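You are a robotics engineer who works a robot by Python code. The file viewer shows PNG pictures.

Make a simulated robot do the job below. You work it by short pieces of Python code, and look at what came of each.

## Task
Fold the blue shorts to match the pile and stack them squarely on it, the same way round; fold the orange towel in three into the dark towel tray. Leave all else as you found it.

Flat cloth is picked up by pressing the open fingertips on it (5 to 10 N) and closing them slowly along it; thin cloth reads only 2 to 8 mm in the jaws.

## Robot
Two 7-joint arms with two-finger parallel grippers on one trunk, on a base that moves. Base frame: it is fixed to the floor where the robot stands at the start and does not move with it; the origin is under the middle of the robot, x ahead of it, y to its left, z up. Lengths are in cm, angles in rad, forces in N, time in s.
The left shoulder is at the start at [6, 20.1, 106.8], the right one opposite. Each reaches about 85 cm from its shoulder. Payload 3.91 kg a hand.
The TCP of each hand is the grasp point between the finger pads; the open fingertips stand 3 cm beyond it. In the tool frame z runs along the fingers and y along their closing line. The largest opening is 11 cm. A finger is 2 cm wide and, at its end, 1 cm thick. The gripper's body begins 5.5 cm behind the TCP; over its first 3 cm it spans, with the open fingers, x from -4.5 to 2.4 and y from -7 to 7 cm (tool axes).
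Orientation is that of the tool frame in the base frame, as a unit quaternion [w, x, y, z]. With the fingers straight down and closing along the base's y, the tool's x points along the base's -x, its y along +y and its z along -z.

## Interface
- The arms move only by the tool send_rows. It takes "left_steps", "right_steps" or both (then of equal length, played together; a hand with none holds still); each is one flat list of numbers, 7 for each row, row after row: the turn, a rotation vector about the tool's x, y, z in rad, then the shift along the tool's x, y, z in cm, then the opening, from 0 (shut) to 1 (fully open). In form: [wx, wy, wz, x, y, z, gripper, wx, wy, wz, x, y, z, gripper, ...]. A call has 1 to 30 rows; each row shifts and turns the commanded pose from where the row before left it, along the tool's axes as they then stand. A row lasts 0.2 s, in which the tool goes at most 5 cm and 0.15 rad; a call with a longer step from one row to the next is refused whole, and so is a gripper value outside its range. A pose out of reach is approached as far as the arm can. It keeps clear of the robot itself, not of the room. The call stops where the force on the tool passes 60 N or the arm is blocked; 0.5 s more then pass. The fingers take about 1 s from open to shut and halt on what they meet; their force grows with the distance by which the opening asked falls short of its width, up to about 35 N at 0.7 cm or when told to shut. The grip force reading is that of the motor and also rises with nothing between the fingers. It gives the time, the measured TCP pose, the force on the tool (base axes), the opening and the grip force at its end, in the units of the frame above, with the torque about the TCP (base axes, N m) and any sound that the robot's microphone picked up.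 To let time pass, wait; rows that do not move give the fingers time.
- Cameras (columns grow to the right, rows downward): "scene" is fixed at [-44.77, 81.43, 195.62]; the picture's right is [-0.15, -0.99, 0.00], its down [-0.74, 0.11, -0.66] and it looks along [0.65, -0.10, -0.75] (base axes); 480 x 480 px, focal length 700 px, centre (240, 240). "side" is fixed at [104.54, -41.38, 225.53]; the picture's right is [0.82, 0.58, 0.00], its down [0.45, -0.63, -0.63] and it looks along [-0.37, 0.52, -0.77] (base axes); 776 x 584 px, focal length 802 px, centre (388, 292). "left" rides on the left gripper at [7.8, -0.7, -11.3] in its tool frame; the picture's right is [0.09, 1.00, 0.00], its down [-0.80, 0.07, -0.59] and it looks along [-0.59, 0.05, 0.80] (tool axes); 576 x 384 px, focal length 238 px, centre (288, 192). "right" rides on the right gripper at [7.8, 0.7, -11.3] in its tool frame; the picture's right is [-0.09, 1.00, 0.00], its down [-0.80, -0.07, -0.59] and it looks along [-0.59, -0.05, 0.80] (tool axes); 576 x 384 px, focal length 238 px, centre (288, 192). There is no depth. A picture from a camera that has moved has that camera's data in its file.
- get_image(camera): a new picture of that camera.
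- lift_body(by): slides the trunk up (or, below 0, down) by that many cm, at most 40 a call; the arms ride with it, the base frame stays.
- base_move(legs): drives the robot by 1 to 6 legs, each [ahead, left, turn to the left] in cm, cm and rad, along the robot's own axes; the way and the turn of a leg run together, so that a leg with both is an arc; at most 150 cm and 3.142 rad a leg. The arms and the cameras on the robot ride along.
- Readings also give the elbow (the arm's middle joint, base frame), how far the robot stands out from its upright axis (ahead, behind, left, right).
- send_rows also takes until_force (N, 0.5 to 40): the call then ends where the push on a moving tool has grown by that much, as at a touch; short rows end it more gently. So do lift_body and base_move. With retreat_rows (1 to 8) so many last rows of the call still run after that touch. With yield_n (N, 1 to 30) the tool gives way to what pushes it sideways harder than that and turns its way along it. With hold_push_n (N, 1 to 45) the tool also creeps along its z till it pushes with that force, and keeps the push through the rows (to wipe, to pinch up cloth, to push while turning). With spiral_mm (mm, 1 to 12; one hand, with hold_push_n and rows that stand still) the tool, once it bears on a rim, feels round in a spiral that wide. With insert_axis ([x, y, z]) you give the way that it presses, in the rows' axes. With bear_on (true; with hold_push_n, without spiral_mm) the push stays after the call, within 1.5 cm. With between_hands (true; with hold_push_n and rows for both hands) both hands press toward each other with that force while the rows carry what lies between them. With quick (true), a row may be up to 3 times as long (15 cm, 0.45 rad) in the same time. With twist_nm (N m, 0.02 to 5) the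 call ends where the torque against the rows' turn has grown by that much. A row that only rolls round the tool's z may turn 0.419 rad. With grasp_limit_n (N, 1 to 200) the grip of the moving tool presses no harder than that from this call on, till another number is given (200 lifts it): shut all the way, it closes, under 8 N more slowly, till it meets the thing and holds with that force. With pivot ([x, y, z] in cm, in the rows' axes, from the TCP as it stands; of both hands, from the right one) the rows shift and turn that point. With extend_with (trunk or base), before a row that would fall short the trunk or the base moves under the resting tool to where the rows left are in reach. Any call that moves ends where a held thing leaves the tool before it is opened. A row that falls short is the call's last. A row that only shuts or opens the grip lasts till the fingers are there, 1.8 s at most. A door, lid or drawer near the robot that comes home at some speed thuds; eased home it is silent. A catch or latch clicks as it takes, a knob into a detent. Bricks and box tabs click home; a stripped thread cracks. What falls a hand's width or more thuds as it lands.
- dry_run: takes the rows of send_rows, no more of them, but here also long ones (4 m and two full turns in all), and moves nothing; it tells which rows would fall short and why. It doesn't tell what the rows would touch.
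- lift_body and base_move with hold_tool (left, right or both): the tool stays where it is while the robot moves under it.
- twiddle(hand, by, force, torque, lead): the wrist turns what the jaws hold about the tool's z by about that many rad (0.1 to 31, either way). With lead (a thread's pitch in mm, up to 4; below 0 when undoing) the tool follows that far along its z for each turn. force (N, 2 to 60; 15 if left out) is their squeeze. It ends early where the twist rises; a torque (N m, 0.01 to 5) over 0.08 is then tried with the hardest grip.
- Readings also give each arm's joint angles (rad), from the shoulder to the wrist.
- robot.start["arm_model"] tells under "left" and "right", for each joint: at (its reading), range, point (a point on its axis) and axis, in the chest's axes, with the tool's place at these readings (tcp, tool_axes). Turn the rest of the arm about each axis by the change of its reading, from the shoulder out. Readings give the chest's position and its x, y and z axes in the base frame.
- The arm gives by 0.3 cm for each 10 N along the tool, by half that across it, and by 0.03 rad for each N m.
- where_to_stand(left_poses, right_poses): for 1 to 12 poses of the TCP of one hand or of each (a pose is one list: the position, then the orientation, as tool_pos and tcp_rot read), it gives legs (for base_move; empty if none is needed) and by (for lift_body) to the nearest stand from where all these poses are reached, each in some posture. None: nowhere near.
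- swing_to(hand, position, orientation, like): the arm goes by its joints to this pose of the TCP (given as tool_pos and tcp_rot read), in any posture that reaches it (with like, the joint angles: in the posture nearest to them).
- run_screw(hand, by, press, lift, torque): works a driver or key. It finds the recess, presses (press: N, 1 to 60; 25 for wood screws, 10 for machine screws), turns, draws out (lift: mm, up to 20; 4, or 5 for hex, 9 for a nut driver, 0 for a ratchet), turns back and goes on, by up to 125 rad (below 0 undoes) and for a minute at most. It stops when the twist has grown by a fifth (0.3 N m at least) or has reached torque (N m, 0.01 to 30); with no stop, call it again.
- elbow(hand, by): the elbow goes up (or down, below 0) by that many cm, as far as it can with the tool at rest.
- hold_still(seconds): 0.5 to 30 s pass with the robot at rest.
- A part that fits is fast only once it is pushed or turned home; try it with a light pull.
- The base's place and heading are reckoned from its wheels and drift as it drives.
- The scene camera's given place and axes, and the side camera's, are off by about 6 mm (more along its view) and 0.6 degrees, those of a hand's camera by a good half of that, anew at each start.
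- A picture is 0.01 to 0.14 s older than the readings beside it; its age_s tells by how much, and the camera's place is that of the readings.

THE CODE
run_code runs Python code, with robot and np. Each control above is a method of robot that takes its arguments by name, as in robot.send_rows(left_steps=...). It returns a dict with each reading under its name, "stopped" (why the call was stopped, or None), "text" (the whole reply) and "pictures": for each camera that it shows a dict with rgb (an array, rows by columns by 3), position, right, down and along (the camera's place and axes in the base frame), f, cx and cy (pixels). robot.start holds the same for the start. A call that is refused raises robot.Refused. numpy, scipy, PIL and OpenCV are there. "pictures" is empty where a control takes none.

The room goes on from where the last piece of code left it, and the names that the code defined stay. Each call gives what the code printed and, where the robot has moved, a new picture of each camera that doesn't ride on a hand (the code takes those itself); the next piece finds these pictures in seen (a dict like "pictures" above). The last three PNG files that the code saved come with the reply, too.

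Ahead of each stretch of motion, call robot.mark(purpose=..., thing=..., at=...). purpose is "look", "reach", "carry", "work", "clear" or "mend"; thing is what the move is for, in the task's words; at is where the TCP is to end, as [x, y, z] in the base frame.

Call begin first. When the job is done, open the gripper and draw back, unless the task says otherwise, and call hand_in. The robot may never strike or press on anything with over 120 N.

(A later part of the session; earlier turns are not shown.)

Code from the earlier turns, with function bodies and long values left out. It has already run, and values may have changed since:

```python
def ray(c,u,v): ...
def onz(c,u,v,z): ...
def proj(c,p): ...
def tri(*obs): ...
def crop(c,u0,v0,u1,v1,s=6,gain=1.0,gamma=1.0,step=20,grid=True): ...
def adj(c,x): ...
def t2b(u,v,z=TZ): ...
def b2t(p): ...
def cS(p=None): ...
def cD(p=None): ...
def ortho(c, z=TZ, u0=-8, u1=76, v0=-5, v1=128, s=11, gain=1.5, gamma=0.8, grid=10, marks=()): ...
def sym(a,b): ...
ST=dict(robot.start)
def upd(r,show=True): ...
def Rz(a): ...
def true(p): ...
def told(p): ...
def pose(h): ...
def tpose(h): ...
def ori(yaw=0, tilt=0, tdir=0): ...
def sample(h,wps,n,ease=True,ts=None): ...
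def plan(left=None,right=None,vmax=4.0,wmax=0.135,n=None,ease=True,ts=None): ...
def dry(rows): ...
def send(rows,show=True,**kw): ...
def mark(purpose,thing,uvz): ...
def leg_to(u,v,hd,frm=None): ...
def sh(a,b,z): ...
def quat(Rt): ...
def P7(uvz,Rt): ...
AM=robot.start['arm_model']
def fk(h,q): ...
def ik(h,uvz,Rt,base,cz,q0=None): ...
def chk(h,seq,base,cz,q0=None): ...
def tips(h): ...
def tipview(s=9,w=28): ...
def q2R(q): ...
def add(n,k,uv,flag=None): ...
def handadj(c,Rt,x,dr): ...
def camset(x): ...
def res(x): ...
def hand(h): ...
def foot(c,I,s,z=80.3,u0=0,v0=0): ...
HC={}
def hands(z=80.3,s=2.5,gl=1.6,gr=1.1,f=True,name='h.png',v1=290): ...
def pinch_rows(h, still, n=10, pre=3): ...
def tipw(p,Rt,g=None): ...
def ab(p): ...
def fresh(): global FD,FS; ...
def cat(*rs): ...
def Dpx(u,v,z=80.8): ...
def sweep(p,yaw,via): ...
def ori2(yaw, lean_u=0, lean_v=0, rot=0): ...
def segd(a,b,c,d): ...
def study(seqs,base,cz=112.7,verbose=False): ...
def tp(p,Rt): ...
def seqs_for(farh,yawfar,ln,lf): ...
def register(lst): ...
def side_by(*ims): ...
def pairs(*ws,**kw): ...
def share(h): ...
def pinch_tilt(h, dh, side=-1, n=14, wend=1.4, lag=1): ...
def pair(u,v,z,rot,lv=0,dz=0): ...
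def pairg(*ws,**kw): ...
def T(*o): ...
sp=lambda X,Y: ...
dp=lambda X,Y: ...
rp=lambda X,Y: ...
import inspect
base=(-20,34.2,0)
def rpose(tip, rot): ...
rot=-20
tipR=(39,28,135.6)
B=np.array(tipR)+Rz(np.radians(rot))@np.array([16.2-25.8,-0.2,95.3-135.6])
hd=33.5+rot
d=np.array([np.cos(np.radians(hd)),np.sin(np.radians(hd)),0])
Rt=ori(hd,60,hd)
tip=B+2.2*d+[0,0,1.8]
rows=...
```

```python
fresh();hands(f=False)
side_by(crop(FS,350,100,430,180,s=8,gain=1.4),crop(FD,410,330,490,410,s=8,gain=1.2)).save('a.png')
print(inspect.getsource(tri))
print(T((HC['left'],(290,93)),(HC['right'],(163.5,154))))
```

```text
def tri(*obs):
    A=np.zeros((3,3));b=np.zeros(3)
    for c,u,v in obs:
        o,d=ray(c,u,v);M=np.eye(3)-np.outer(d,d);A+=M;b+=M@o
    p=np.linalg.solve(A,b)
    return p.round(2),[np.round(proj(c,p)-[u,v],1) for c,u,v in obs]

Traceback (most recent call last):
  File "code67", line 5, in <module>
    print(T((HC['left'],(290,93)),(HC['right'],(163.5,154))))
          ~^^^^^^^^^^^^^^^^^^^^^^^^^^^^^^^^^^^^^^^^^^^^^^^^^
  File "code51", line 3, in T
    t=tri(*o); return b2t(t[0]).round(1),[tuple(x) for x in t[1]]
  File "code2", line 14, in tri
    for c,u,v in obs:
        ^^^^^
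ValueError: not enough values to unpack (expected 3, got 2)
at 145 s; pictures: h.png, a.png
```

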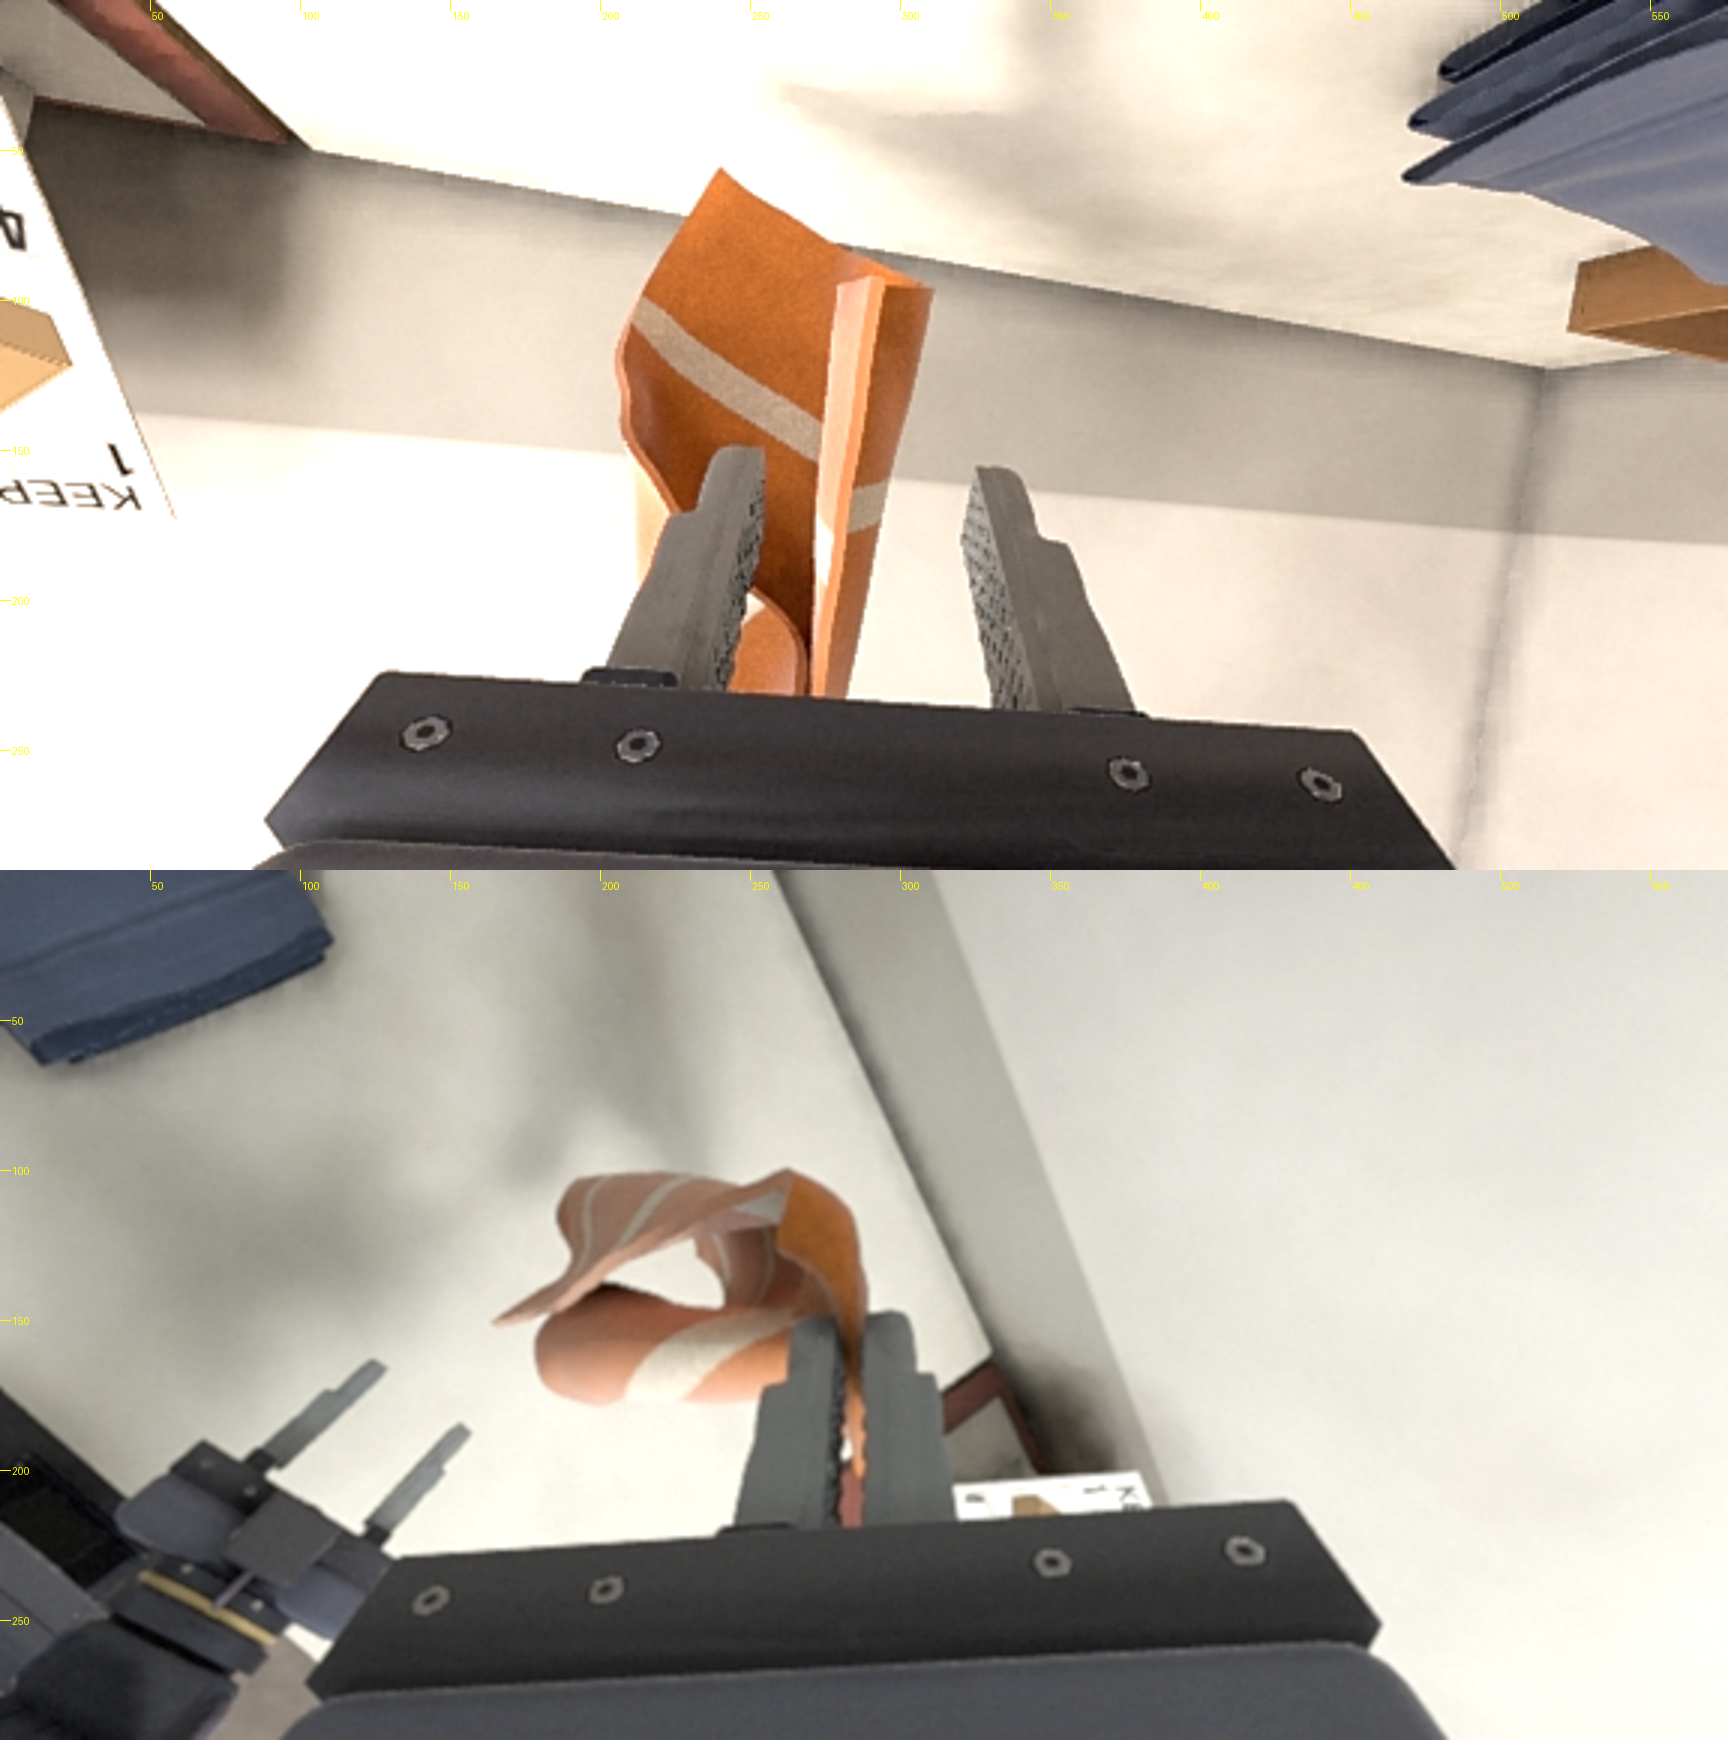

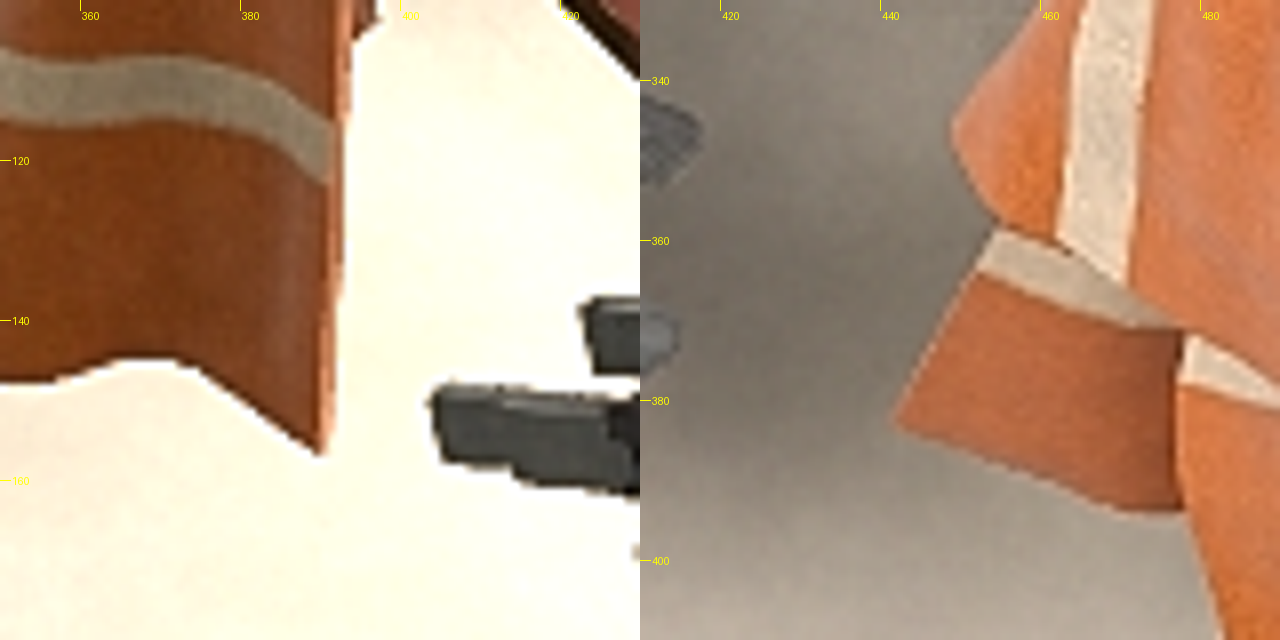

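```python
L_,R_=HC['left'],HC['right']
print('B',T((L_,292.5,92.5),(R_,164,151.5),(FS,390.5,156.8),(FD,441.2,382.8)))
print('B hands',T((L_,292.5,92.5),(R_,164,151.5)))
print('stripe lo',T((L_,282,177),(FS,391.5,123),(FD,452,363.5)))
p,Rt=tpose('left');print(p+3*Rt[:,2],Rt.round(2))
```

```text
B (array([30. , 30.9, 95.2]), [(np.float64(-0.9), np.float64(-1.9)), (np.float64(-0.2), np.float64(-0.6)), (np.float64(0.6), np.float64(-0.4)), (np.float64(0.2), np.float64(-0.7))])
B hands (array([29.9, 30.9, 95.4]), [(np.float64(-1.1), np.float64(-0.1)), (np.float64(-0.4), np.float64(-0.3))])
stripe lo (array([ 31.8,  30.9, 102.8]), [(np.float64(-1.6), np.float64(-0.9)), (np.float64(0.7), np.float64(0.6)), (np.float64(1.0), np.float64(-1.4))])
[ 24.49262951  29.72939022 101.53923817] [[-0.49 -0.23  0.84]
 [-0.11  0.97  0.2 ]
 [-0.87  0.   -0.5 ]]
at 145 s; pictures: none, as the robot has not moved
```

```python
Rt=ori(13.5,62,13.5);tip=np.array([32.8,31.45,96.9])
rows=plan(left=[tipw(tip,Rt,0.42)],vmax=2.2)
mark('reach','orange towel',tip-3*Rt[:,2])
rows['left']=np.vstack([rows['left'],[[0,0,0,0,0,0,0.0]]*1])
send(rows,grasp_limit_n=25)
fresh();hands(f=False)
```

```text
stopped: None t 148.0
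left uvz [30.21 30.83 98.34] F [1.4, 0.1, 1.2] w 0.31 gf 33.0 q [-0.899, 1.073, -0.183, 1.864, -1.834, 0.977, 2.602]
right uvz [ 37.45  27.49 138.12] F [0.3, 0.3, -1.1] w 0.49 gf 19.8 q [-0.464, 0.529, 0.166, 0.81, -0.52, 1.421, 2.382]
base [-20.   34.2] -0.2 chest z 112.76 {}
at 148 s; pictures: scene, side, h.png
```

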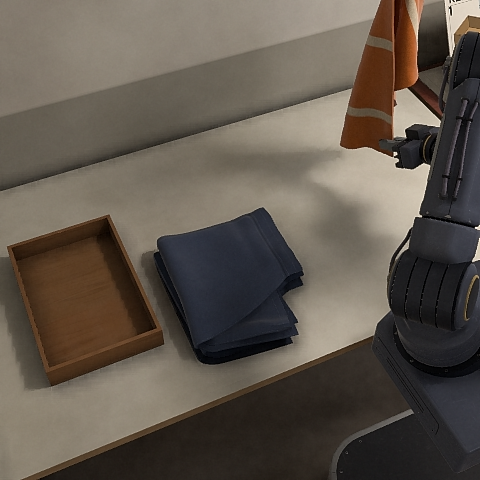

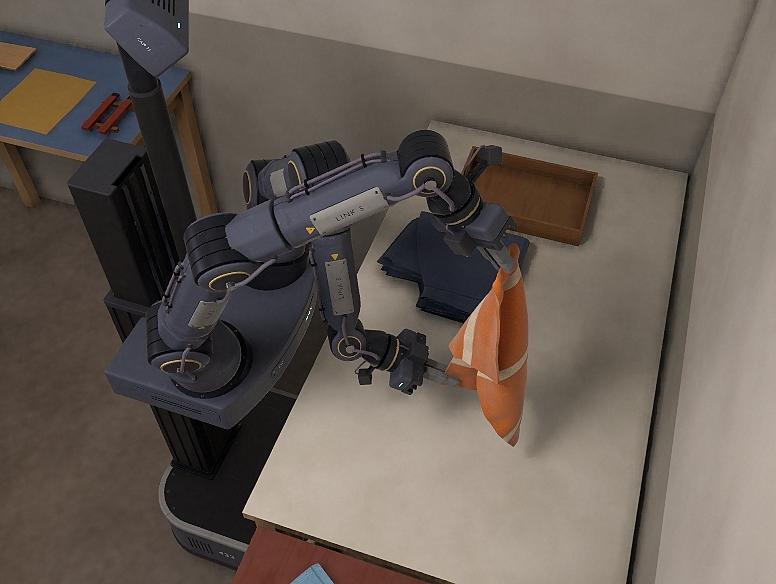

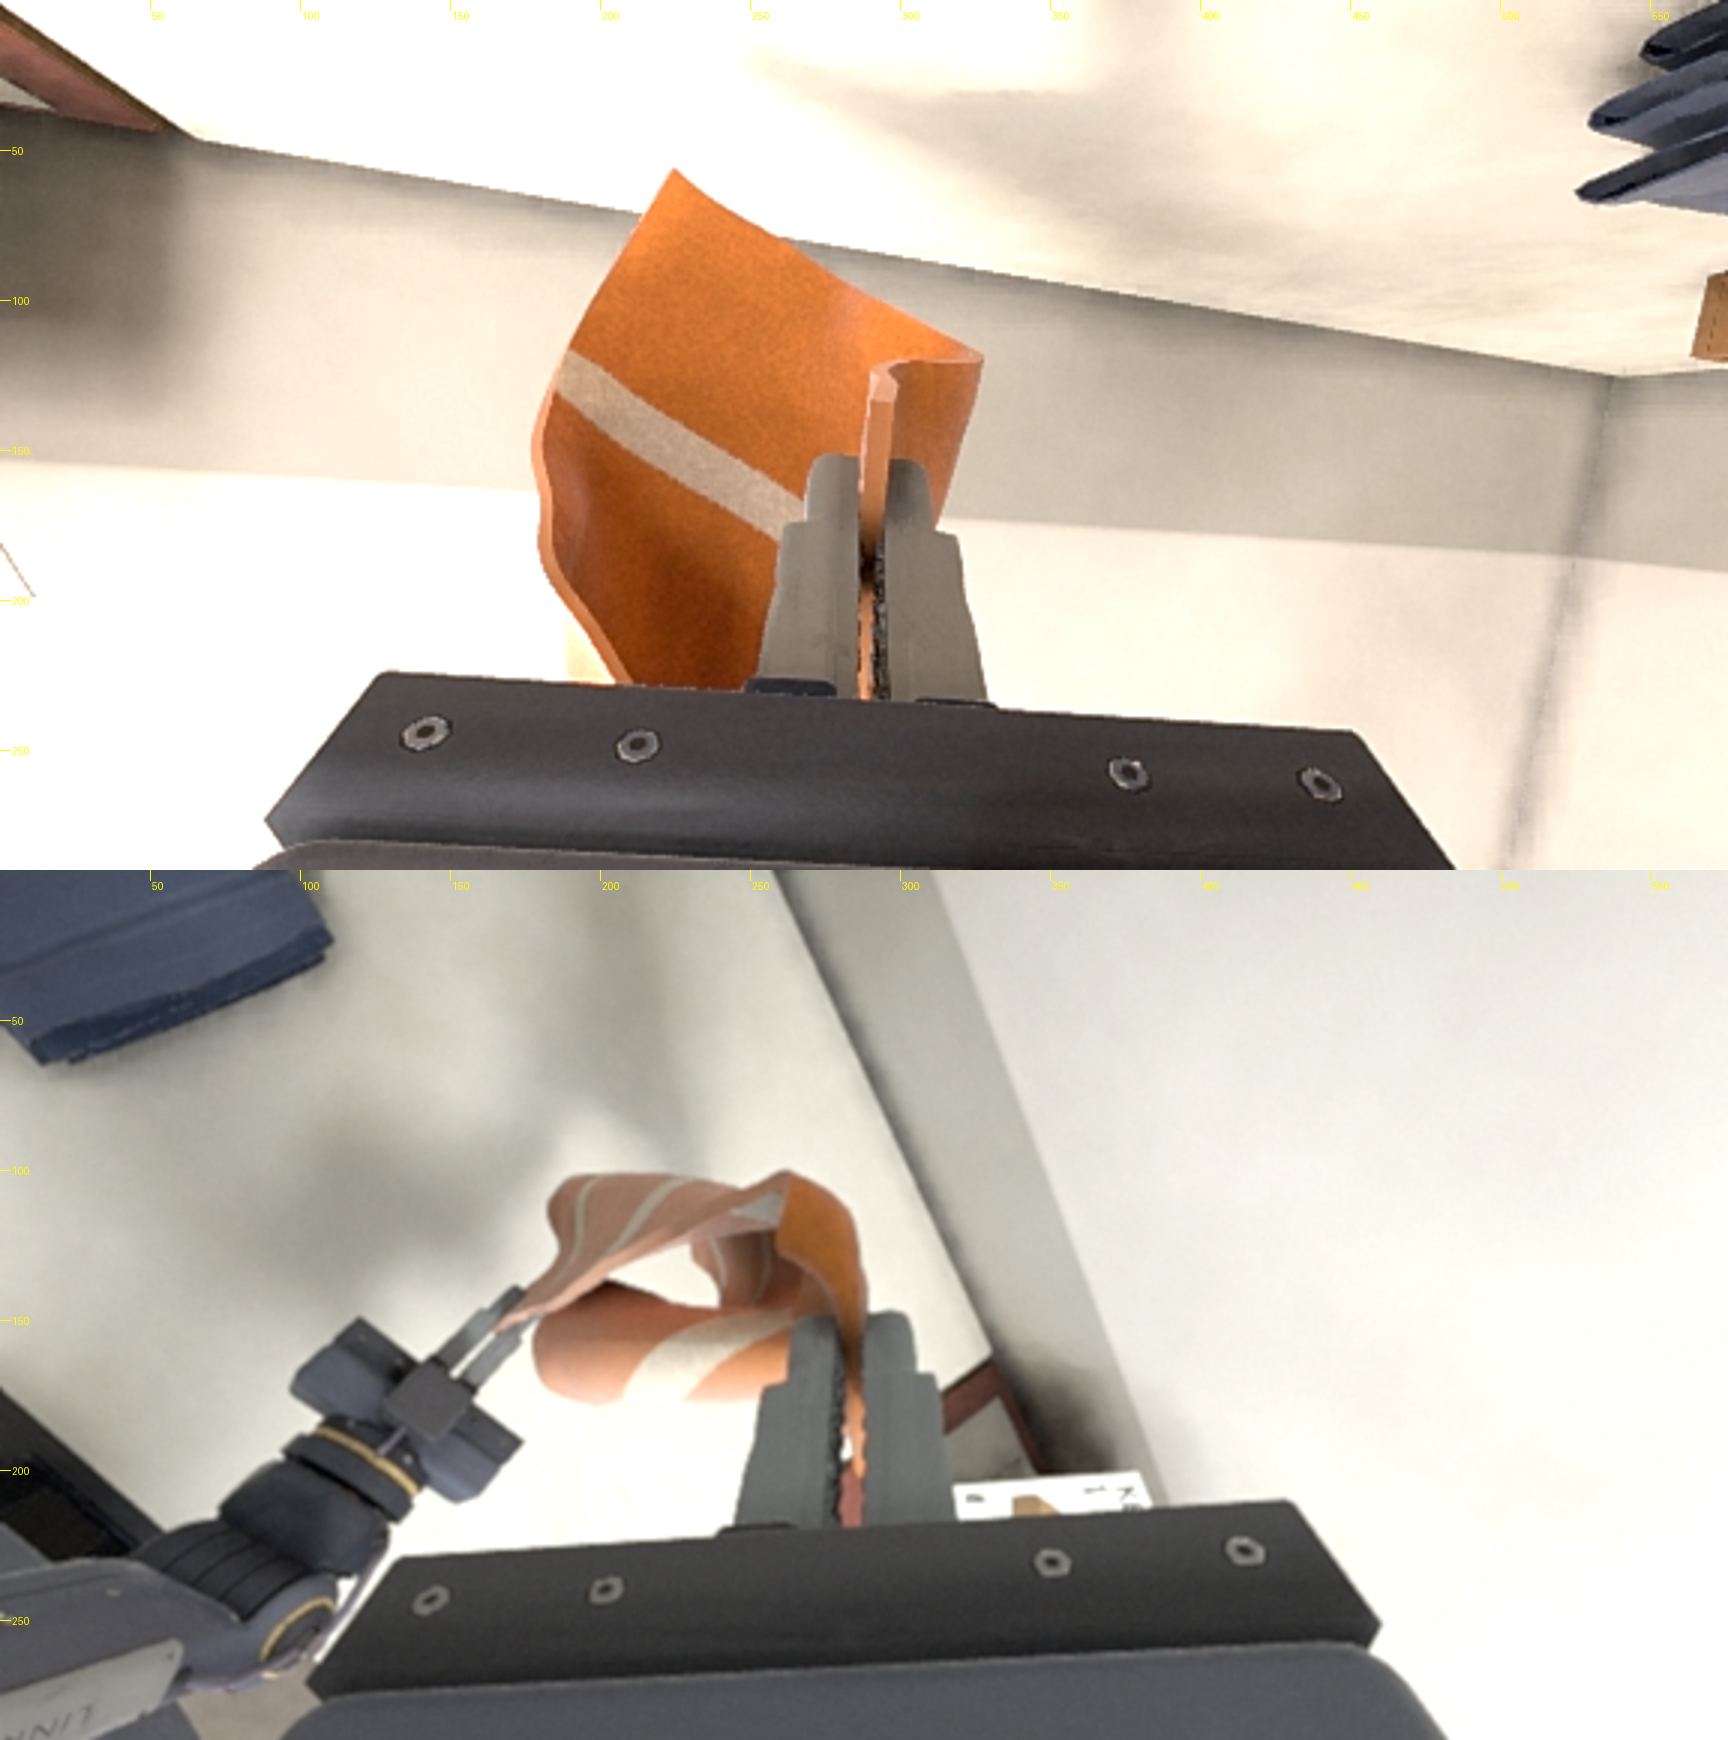

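```python
def lean(yaw,lu,lv):
    a=np.array([np.tan(np.radians(lu)),np.tan(np.radians(lv))]);return ori(yaw,np.degrees(np.arctan(np.linalg.norm(a))),np.degrees(np.arctan2(a[1],a[0])))
def body_low(tip,Rt):
    c=[np.array(tip)+Rt@[x,y,z] for x in(-4.5,2.4) for y in(-7,7) for z in(-8.5,-11.5)]+[np.array(tip)+Rt@[10.5,y,-13.5] for y in(-3,3)]
    return round(min(p[2] for p in c),1)
Lw=[((36,38,106),ori(-20,45,15)),((41,45,111.5),ori(-55,27,20)),((47,50.2,113),lean(-90,15,6))]
Rw=[((41,23,135),lean(-103,28,18)),((44,16,128),lean(-96,23,26)),((47,11,113),lean(-90,20,33))]
rows=plan(left=[tipw(*w) for w in Lw],right=[tipw(*w) for w in Rw],vmax=3.0,wmax=0.12);dry(rows)
L2=[((34,50.2,96),lean(-90,25,6)),((21,50.2,82),lean(-90,38,6))];R2=[((34,11,96),lean(-90,28,30)),((21,11,82),lean(-90,38,25))]
chk('left',[tpose('left')]+[tp(*w) for w in Lw+L2],base,112.7,np.array(ST['left_joint angles']))
chk('right',[tpose('right')]+[tp(*w) for w in Rw+R2],base,112.7,np.array(ST['right_joint angles']))
print(body_low(*L2[-1]),body_low(*R2[-1]))
dry(plan(left=[tipw(*w) for w in Lw+L2],right=[tipw(*w) for w in Rw+R2],n=28))
```

```text
21 rows; every row is in reach
left [30.2 30.8 98.3] err 0.00 [-0.75  1.06 -0.01  1.86 -1.91  1.1   2.55] elbow [  7.  41. 135.]
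left [ 34.   37.5 108.1] err 0.00 [-0.58  0.68  0.01  1.78 -1.41  0.83  1.2 ] elbow [  4.  52. 141.]
left [ 39.7  44.5 114.2] err 0.00 [-0.38  0.65  0.02  1.34 -0.76  1.03 -0.27] elbow [  5.  56. 141.]
left [ 46.2  49.9 115.9] err 0.00 [-0.24  0.87  0.01  0.79 -0.52  1.35 -1.29] elbow [ 11.  56. 135.]
left [32.7 49.9 98.7] err 0.00 [-0.2   0.64 -0.01  1.86 -1.13  0.54 -0.49] elbow [  6.  60. 140.]
left [19.2 50.  84.4] err 0.00 [-0.03  1.07  0.04  2.36 -2.66  1.05  1.08] elbow [ 15.  59. 128.]
right [ 37.4  27.5 138.1] err 0.00 [-0.54  0.54  0.01  0.79 -0.42  1.41  2.34] elbow [  1.  12. 143.]
right [ 39.6  22.2 137.5] err 0.00 [-0.36  0.57  0.    0.67 -0.2   1.48  2.05] elbow [  3.  10. 142.]
right [ 42.9  14.8 130.5] err 0.00 [-0.1   0.63  0.    0.68  0.06  1.46  1.71] elbow [  6.   6. 139.]
right [ 46.1   9.4 115.4] err 0.00 [0.14 0.78 0.   0.83 0.26 1.28 1.33] elbow [  9.   2. 134.]
right [32.7  9.6 98.4] err 0.00 [0.32 0.57 0.01 1.79 0.61 0.49 0.68] elbow [  3.  -1. 137.]
right [19.3 10.  84.2] err 0.00 [ 0.66  0.85  0.05  2.27 -0.73 -0.57  1.56] elbow [  6.  -8. 128.]
84.0 82.7
28 rows; every row is in reach
at 149 s; pictures: scene, side
```

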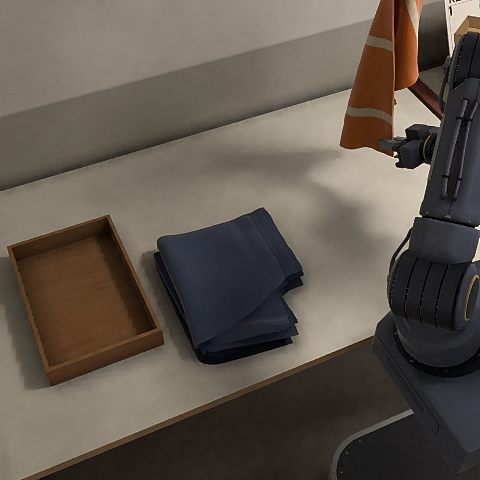

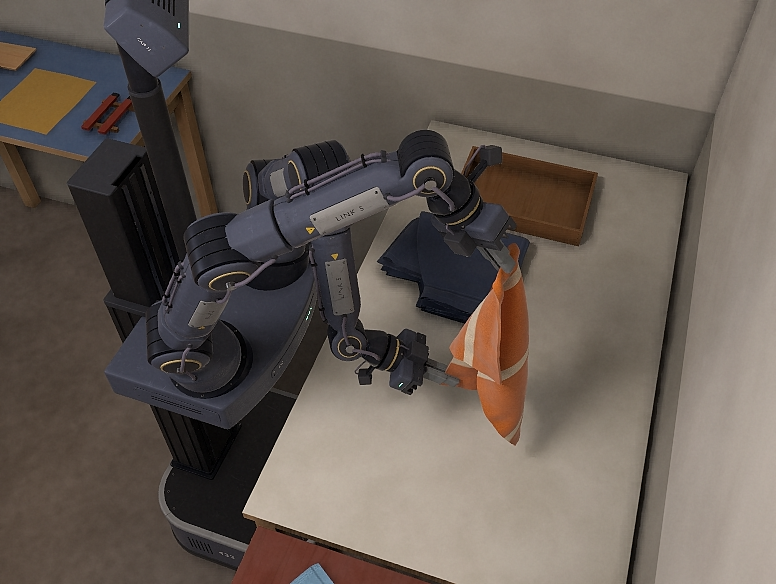

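```python
mark('work','orange towel',tp(*Lw[-1])[0])
send(rows);fresh();hands(f=False)
```

```text
stopped: None t 153.6
left uvz [ 46.21  49.93 115.85] F [0.3, -0.2, -0.1] w 0.31 gf 21.8 q [-0.136, 0.857, 0.281, 0.822, -0.726, 1.389, -1.203]
right uvz [ 46.1    9.5  115.44] F [0.0, 0.9, -0.7] w 0.49 gf 20.1 q [0.311, 0.782, 0.4, 0.852, -0.045, 1.253, 1.466]
base [-20.   34.2] -0.2 chest z 112.71 {}
at 154 s; pictures: scene, side, h.png
```

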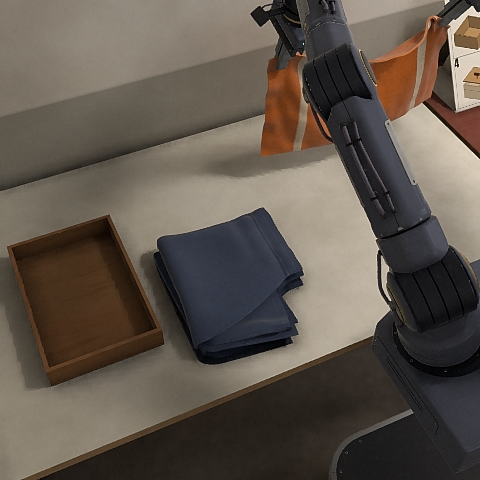

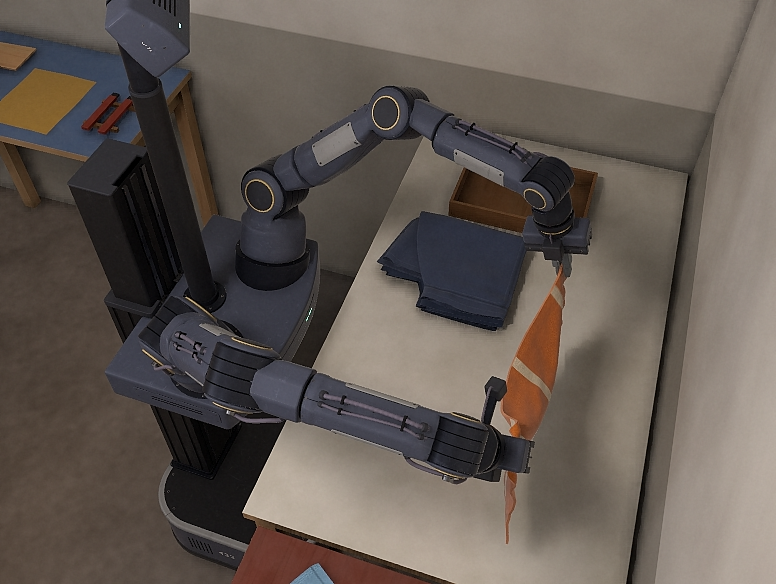

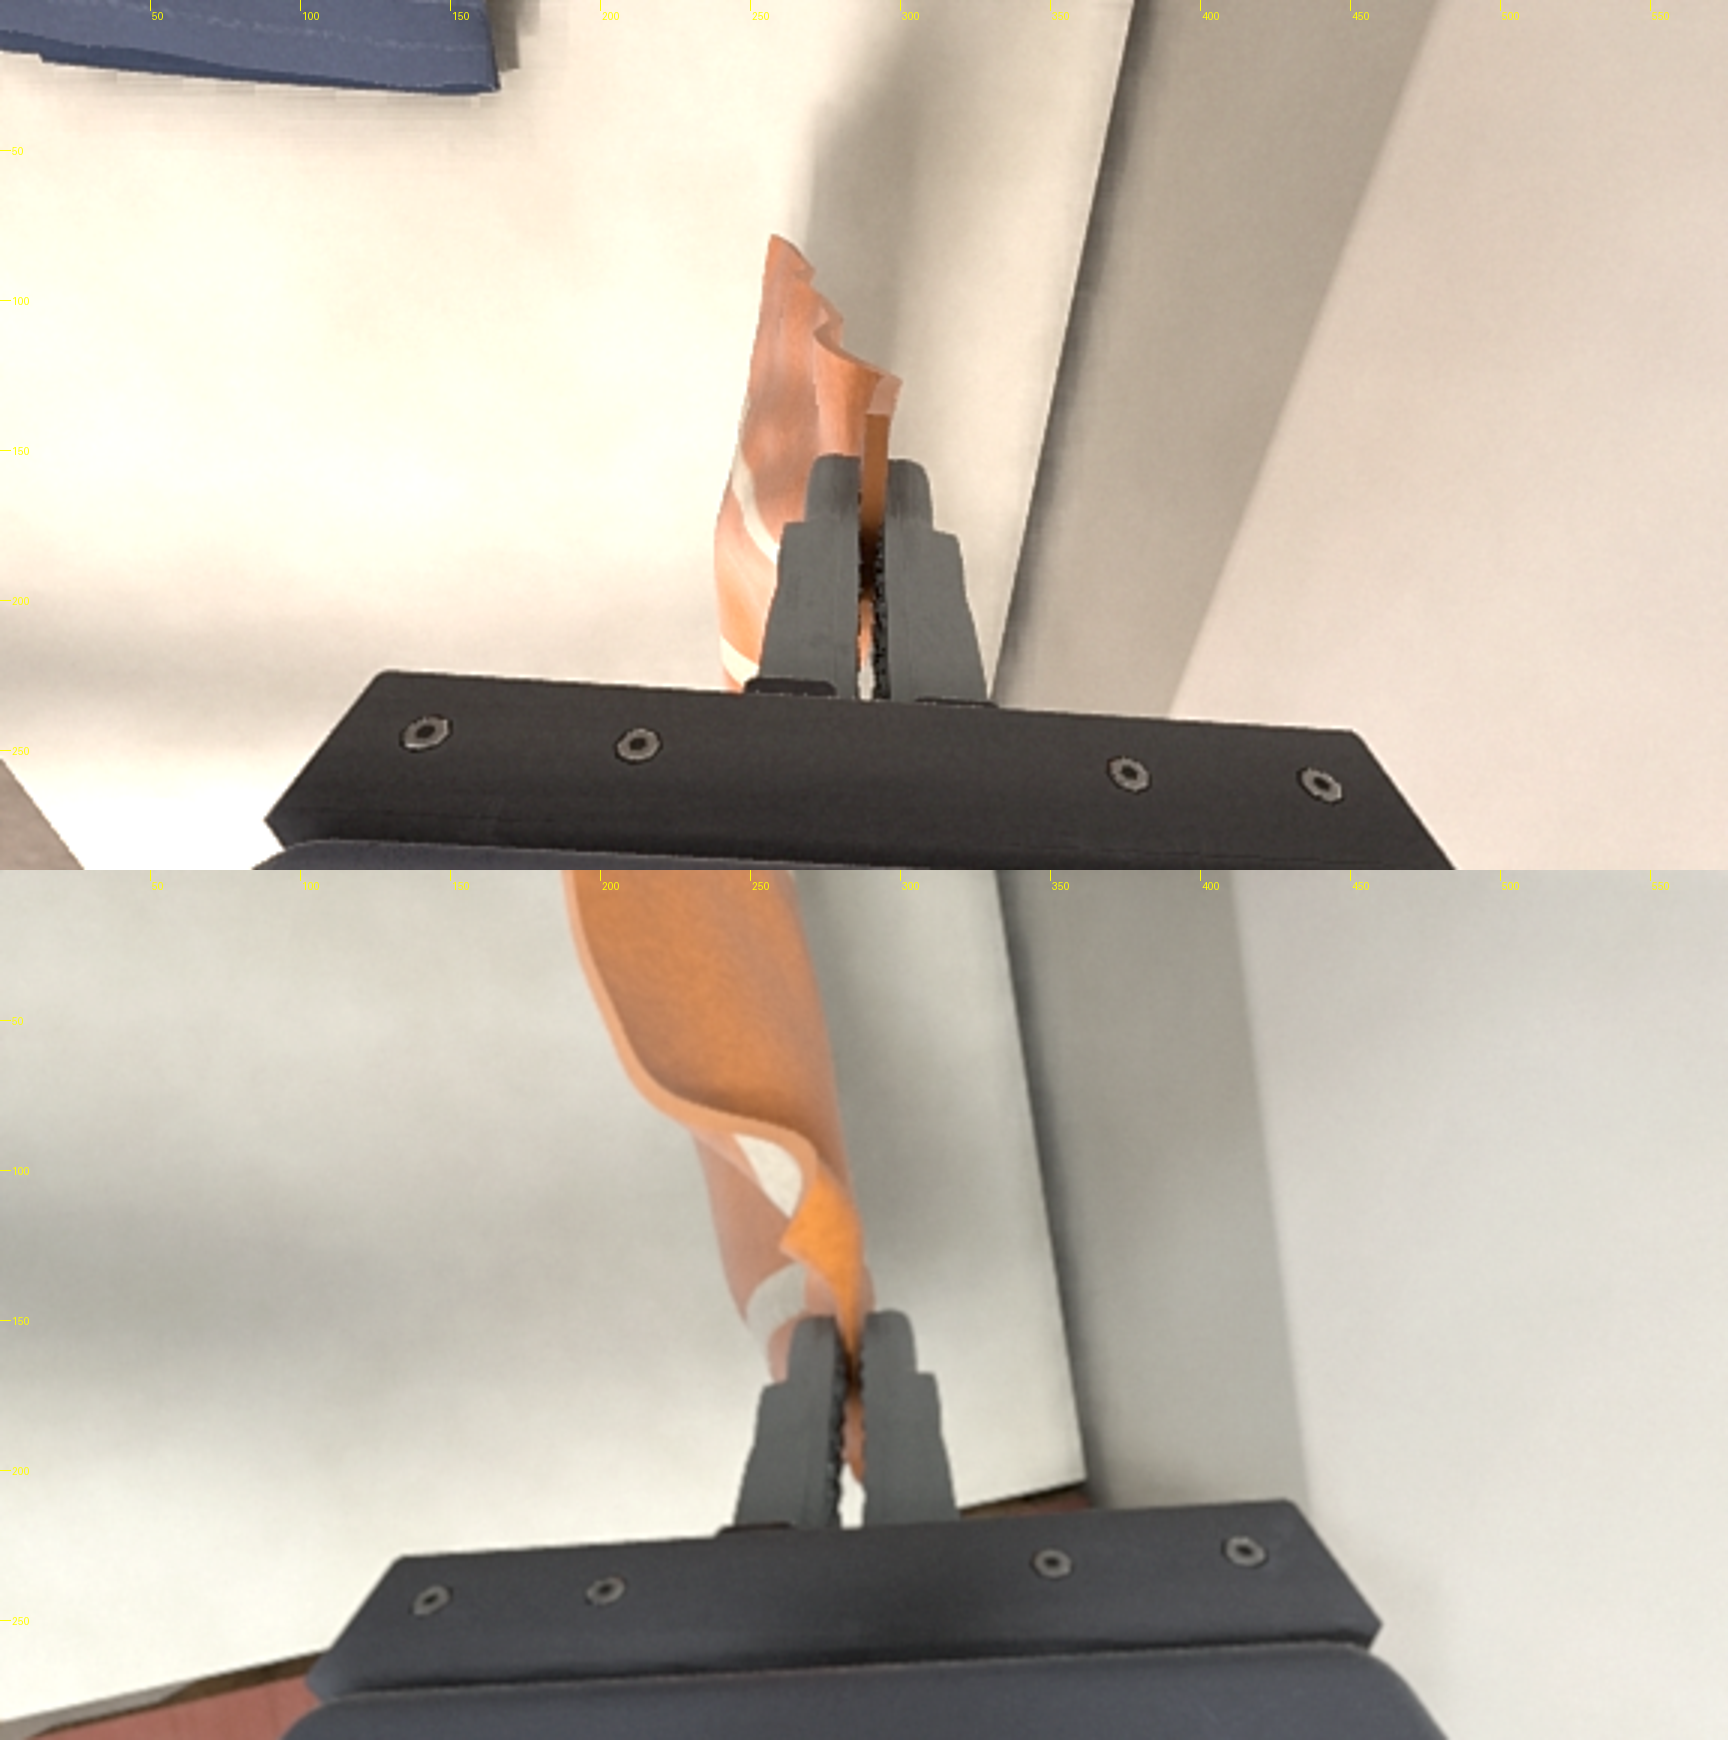

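```python
fresh();hands(f=False,name='h0.png')
side_by(crop(FS,240,0,480,190,s=4,gain=1.4),crop(FD,470,240,600,560,s=3,gain=1.2)).save('a.png')
def onu(c,x,y,u):
    o,d=ray(c,x,y);a=b2t(o);b=b2t(o+d)-a;return (a+b*(u-a[0])/b[0]).round(1)
for n,p in dict(BL=(261,155),TL=(269,59),TR=(436,16),BR=(432,96)).items(): print(n,onu(FS,*p,47))
print(T((FS,261,155),(HC['left'],257.5,78.5)))
print(T((FS,432,96),(FD,507,543)))
```

```text
BL [47.  53.7 90.2]
TL [ 47.   52.6 115.3]
TR [ 47.   12.4 114.9]
BR [47.   7.9 92.3]
(array([48.8, 52.8, 88.4]), [(np.float64(0.0), np.float64(-0.0)), (np.float64(0.0), np.float64(-0.0))])
(array([49.4,  5.9, 90.2]), [(np.float64(-0.4), np.float64(-0.3)), (np.float64(-0.6), np.float64(0.2))])
at 156 s; pictures: h0.png, a.png
```

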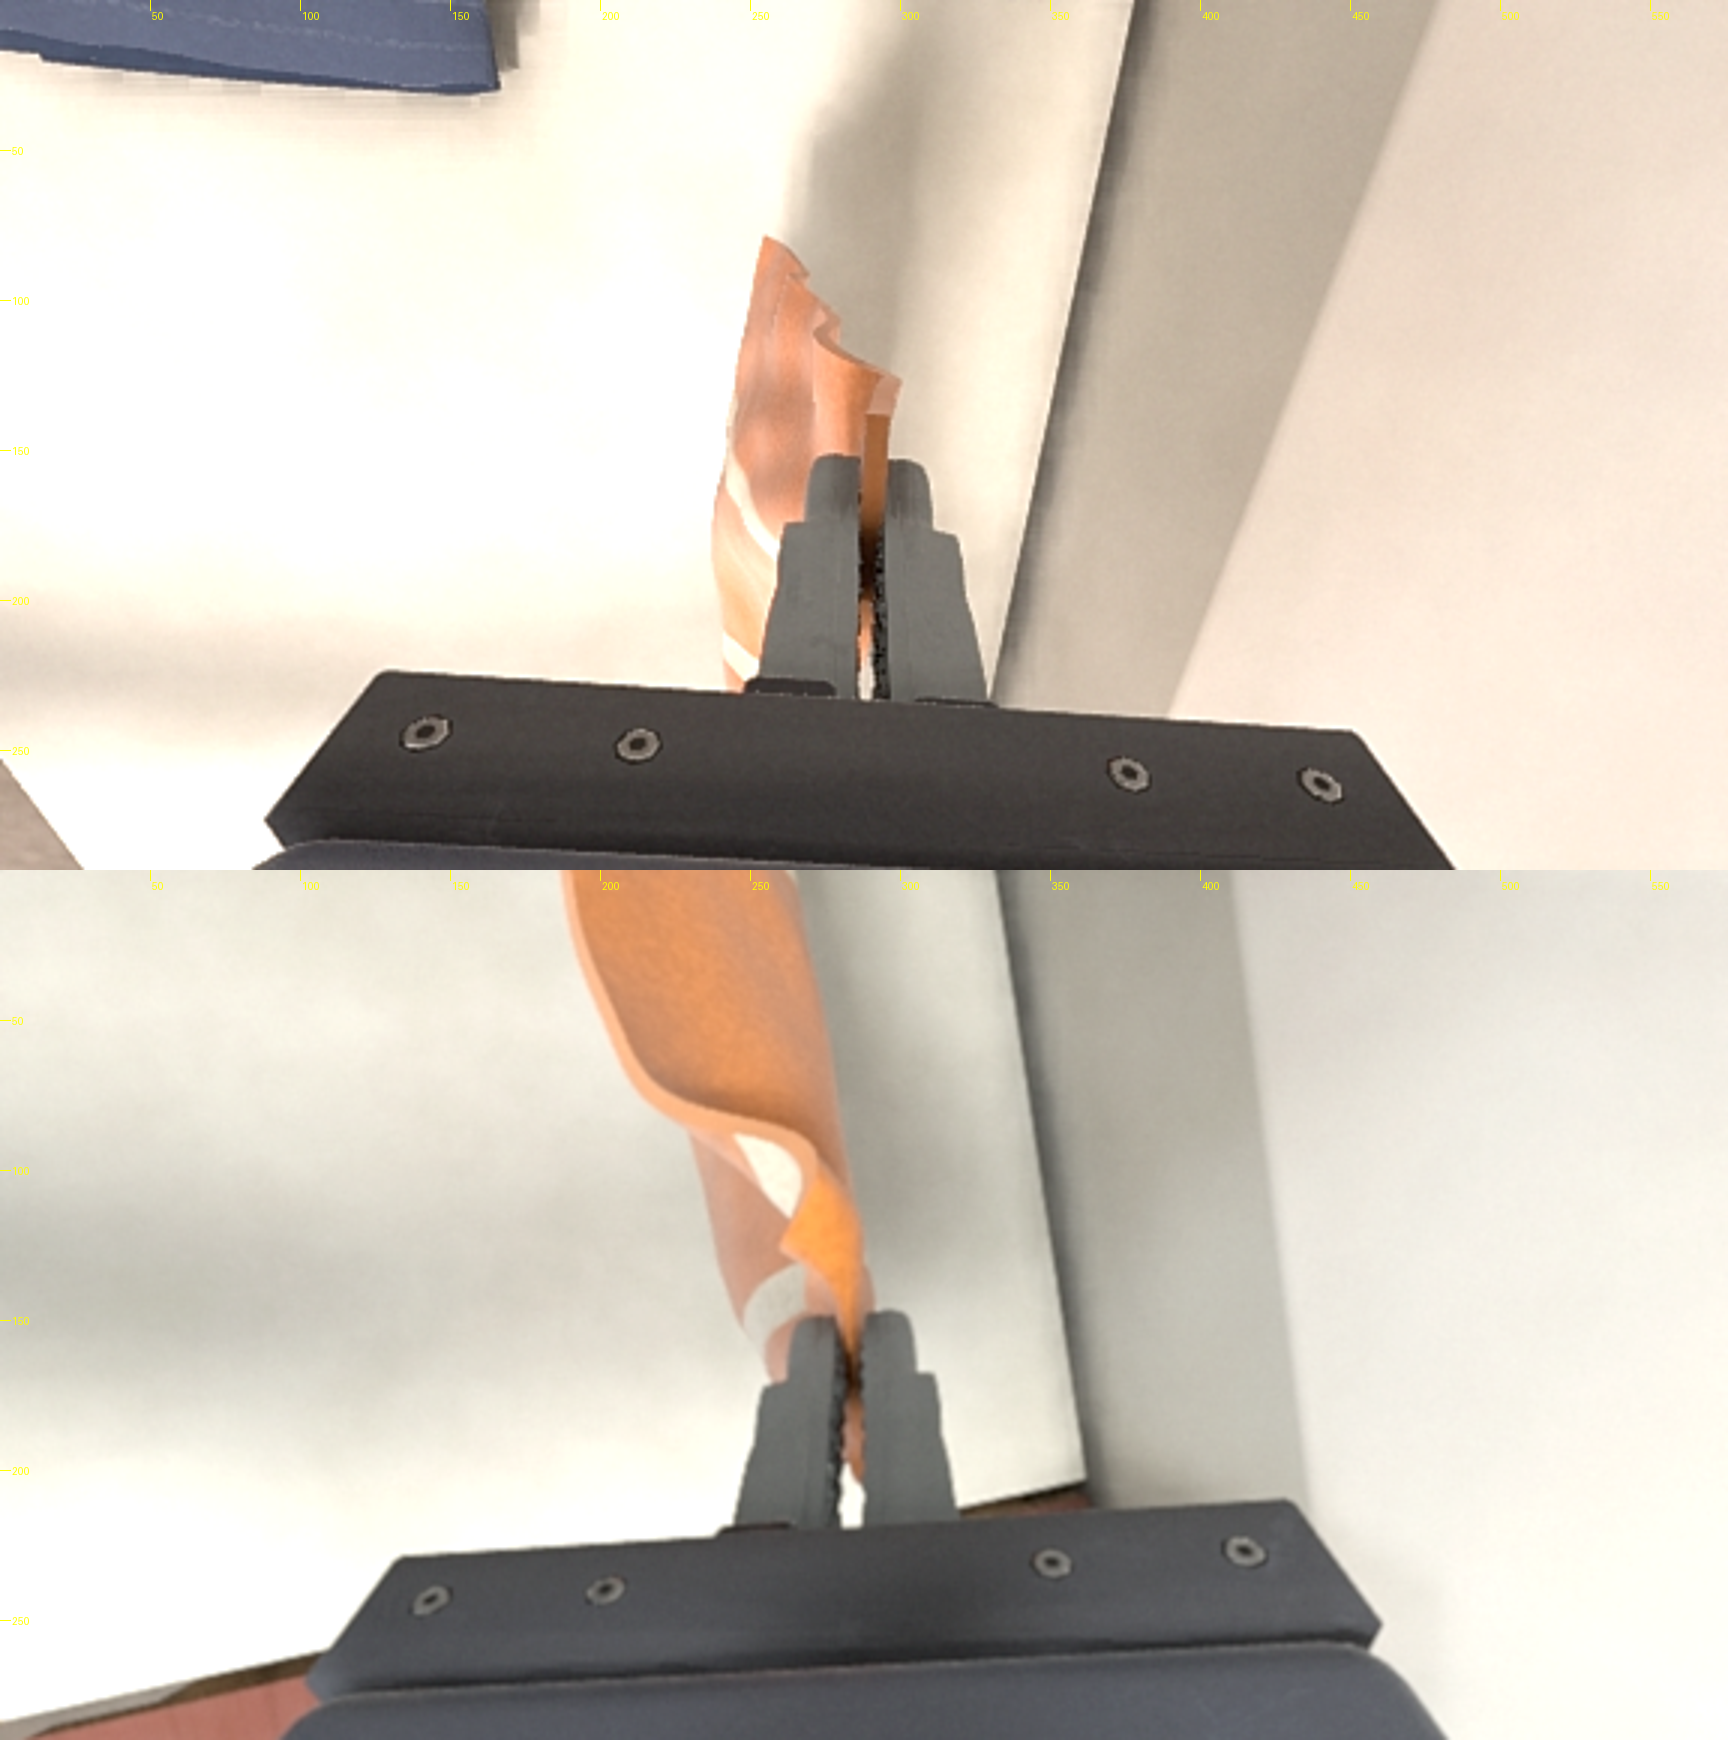

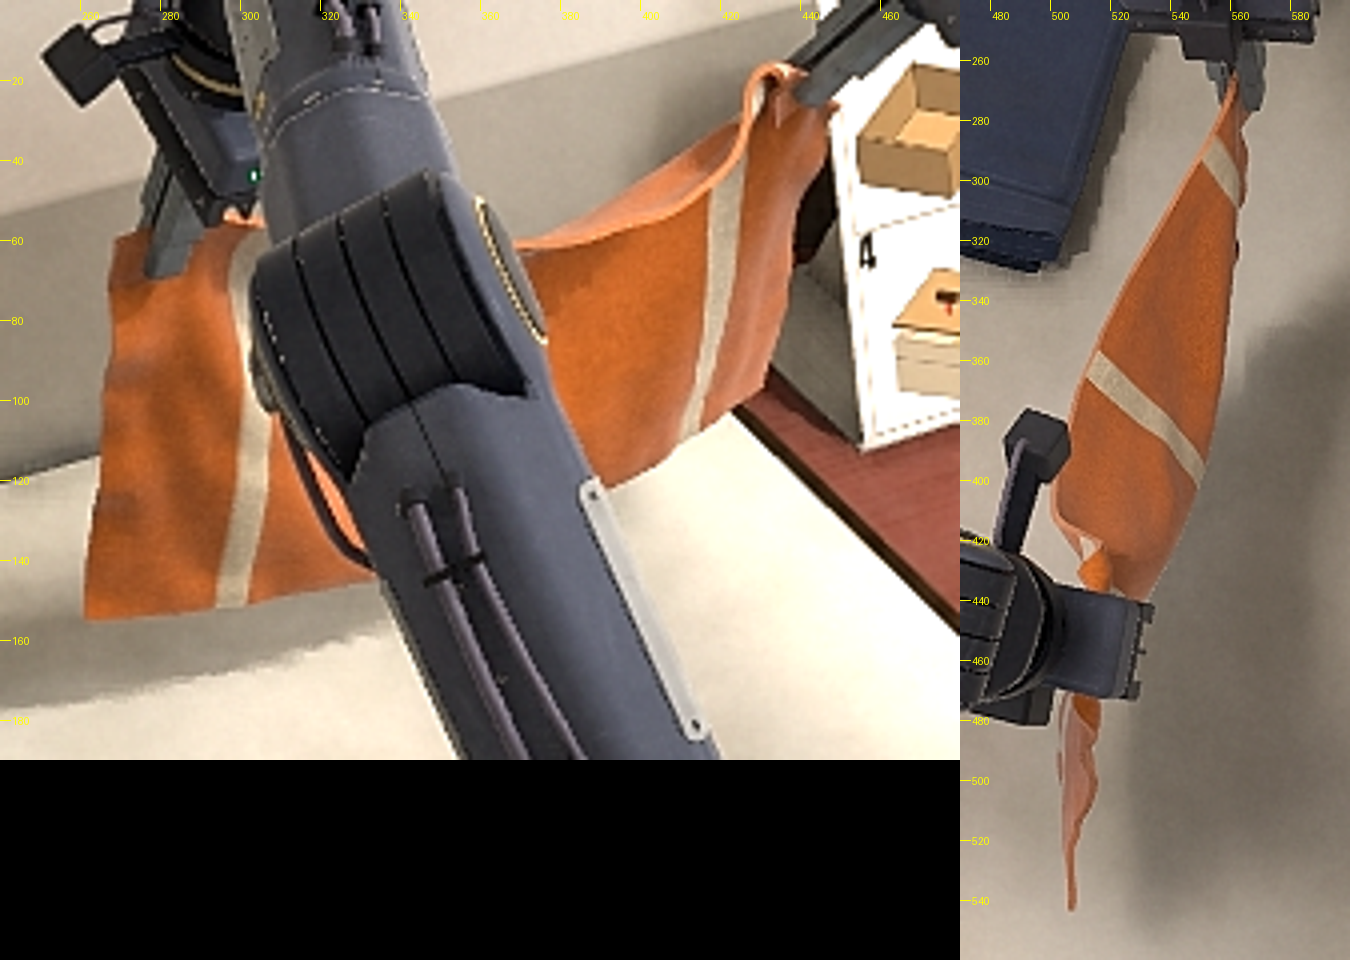

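```python
L2=[((45.5,50.5,105),lean(-90,17,10)),((34,50.5,95),lean(-90,26,13)),((26,50.5,87),lean(-90,33,15)),((20.5,50.5,82),lean(-90,38,15))]
R2=[((45.5,8.6,105),ori(-80,42,65)),((34,8.1,95),ori(-55,44,70)),((26,8,87),ori(-32,44,75)),((20.5,8,82.3),ori(-15,44,80))]
chk('left',[tpose('left')]+[tp(*w) for w in L2],base,112.7,np.array(ST['left_joint angles']))
chk('right',[tpose('right')]+[tp(*w) for w in R2],base,112.7,np.array(ST['right_joint angles']))
print(body_low(*L2[-1]),body_low(*R2[-1]))
ts=np.array([0.2,0.56,0.82,1.0])
rows=plan(left=[tipw(*w) for w in L2],right=[tipw(*w) for w in R2],n=24,ts=ts);dry(rows)
print([np.linalg.norm(r[:,3:6],axis=1).max() for r in rows.values()],[np.linalg.norm(r[:,:3],axis=1).max() for r in rows.values()])
for w in R2: print('wrist',(np.array(w[0])-23.5*w[1][:,2]).round(1))
print('card top',T((FS,441,0),(FD,400,580)))
```

```text
left [ 46.2  49.9 115.8] err 0.00 [-0.24  0.86  0.01  0.8  -0.51  1.35 -1.29] elbow [ 11.  56. 136.]
left [ 44.6  50.  107.8] err 0.00 [-0.23  0.84 -0.    1.11 -0.64  1.08 -1.12] elbow [ 10.  57. 136.]
left [32.7 49.9 97.6] err 0.00 [-0.24  0.7  -0.01  1.85 -1.29  0.64 -0.32] elbow [  7.  58. 139.]
left [24.4 49.8 89.5] err 0.00 [-0.21  0.87  0.01  2.19 -2.11  0.77  0.62] elbow [ 11.  57. 135.]
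left [18.7 49.9 84.3] err 0.00 [-0.18  1.12  0.01  2.34 -2.46  1.09  1.05] elbow [ 16.  54. 129.]
right [ 46.1   9.5 115.4] err 0.00 [0.15 0.77 0.02 0.84 0.25 1.27 1.34] elbow [  9.   2. 134.]
right [ 44.7   6.8 107.2] err 0.00 [0.28 0.82 0.01 0.98 0.42 1.17 0.93] elbow [ 10.  -0. 132.]
right [33.3  6.1 97.2] err 0.00 [0.45 0.72 0.01 1.5  0.56 0.94 0.13] elbow [  6.  -4. 133.]
right [25.5  6.  89.2] err 0.00 [ 0.58  0.78  0.01  1.7   0.6   0.82 -0.51] elbow [  6.  -7. 131.]
right [20.1  5.9 84.5] err 0.00 [ 0.68  0.86  0.01  1.78  0.58  0.76 -0.91] elbow [  6.  -9. 128.]
83.4 83.3
24 rows; every row is in reach
[np.float64(2.495232197235381), np.float64(2.4043115857100332)] [np.float64(0.023867213077026554), np.float64(0.07456526972780782)]
wrist [ 38.9  -5.7 122.5]
wrist [ 28.4  -7.2 111.9]
wrist [ 21.8  -7.8 103.9]
wrist [17.7 -8.1 99.2]
card top (array([ 45.3,  -3.7, 111. ]), [(np.float64(55.4), np.float64(19.7)), (np.float64(79.6), np.float64(-41.5))])
at 156 s; pictures: scene, side
```

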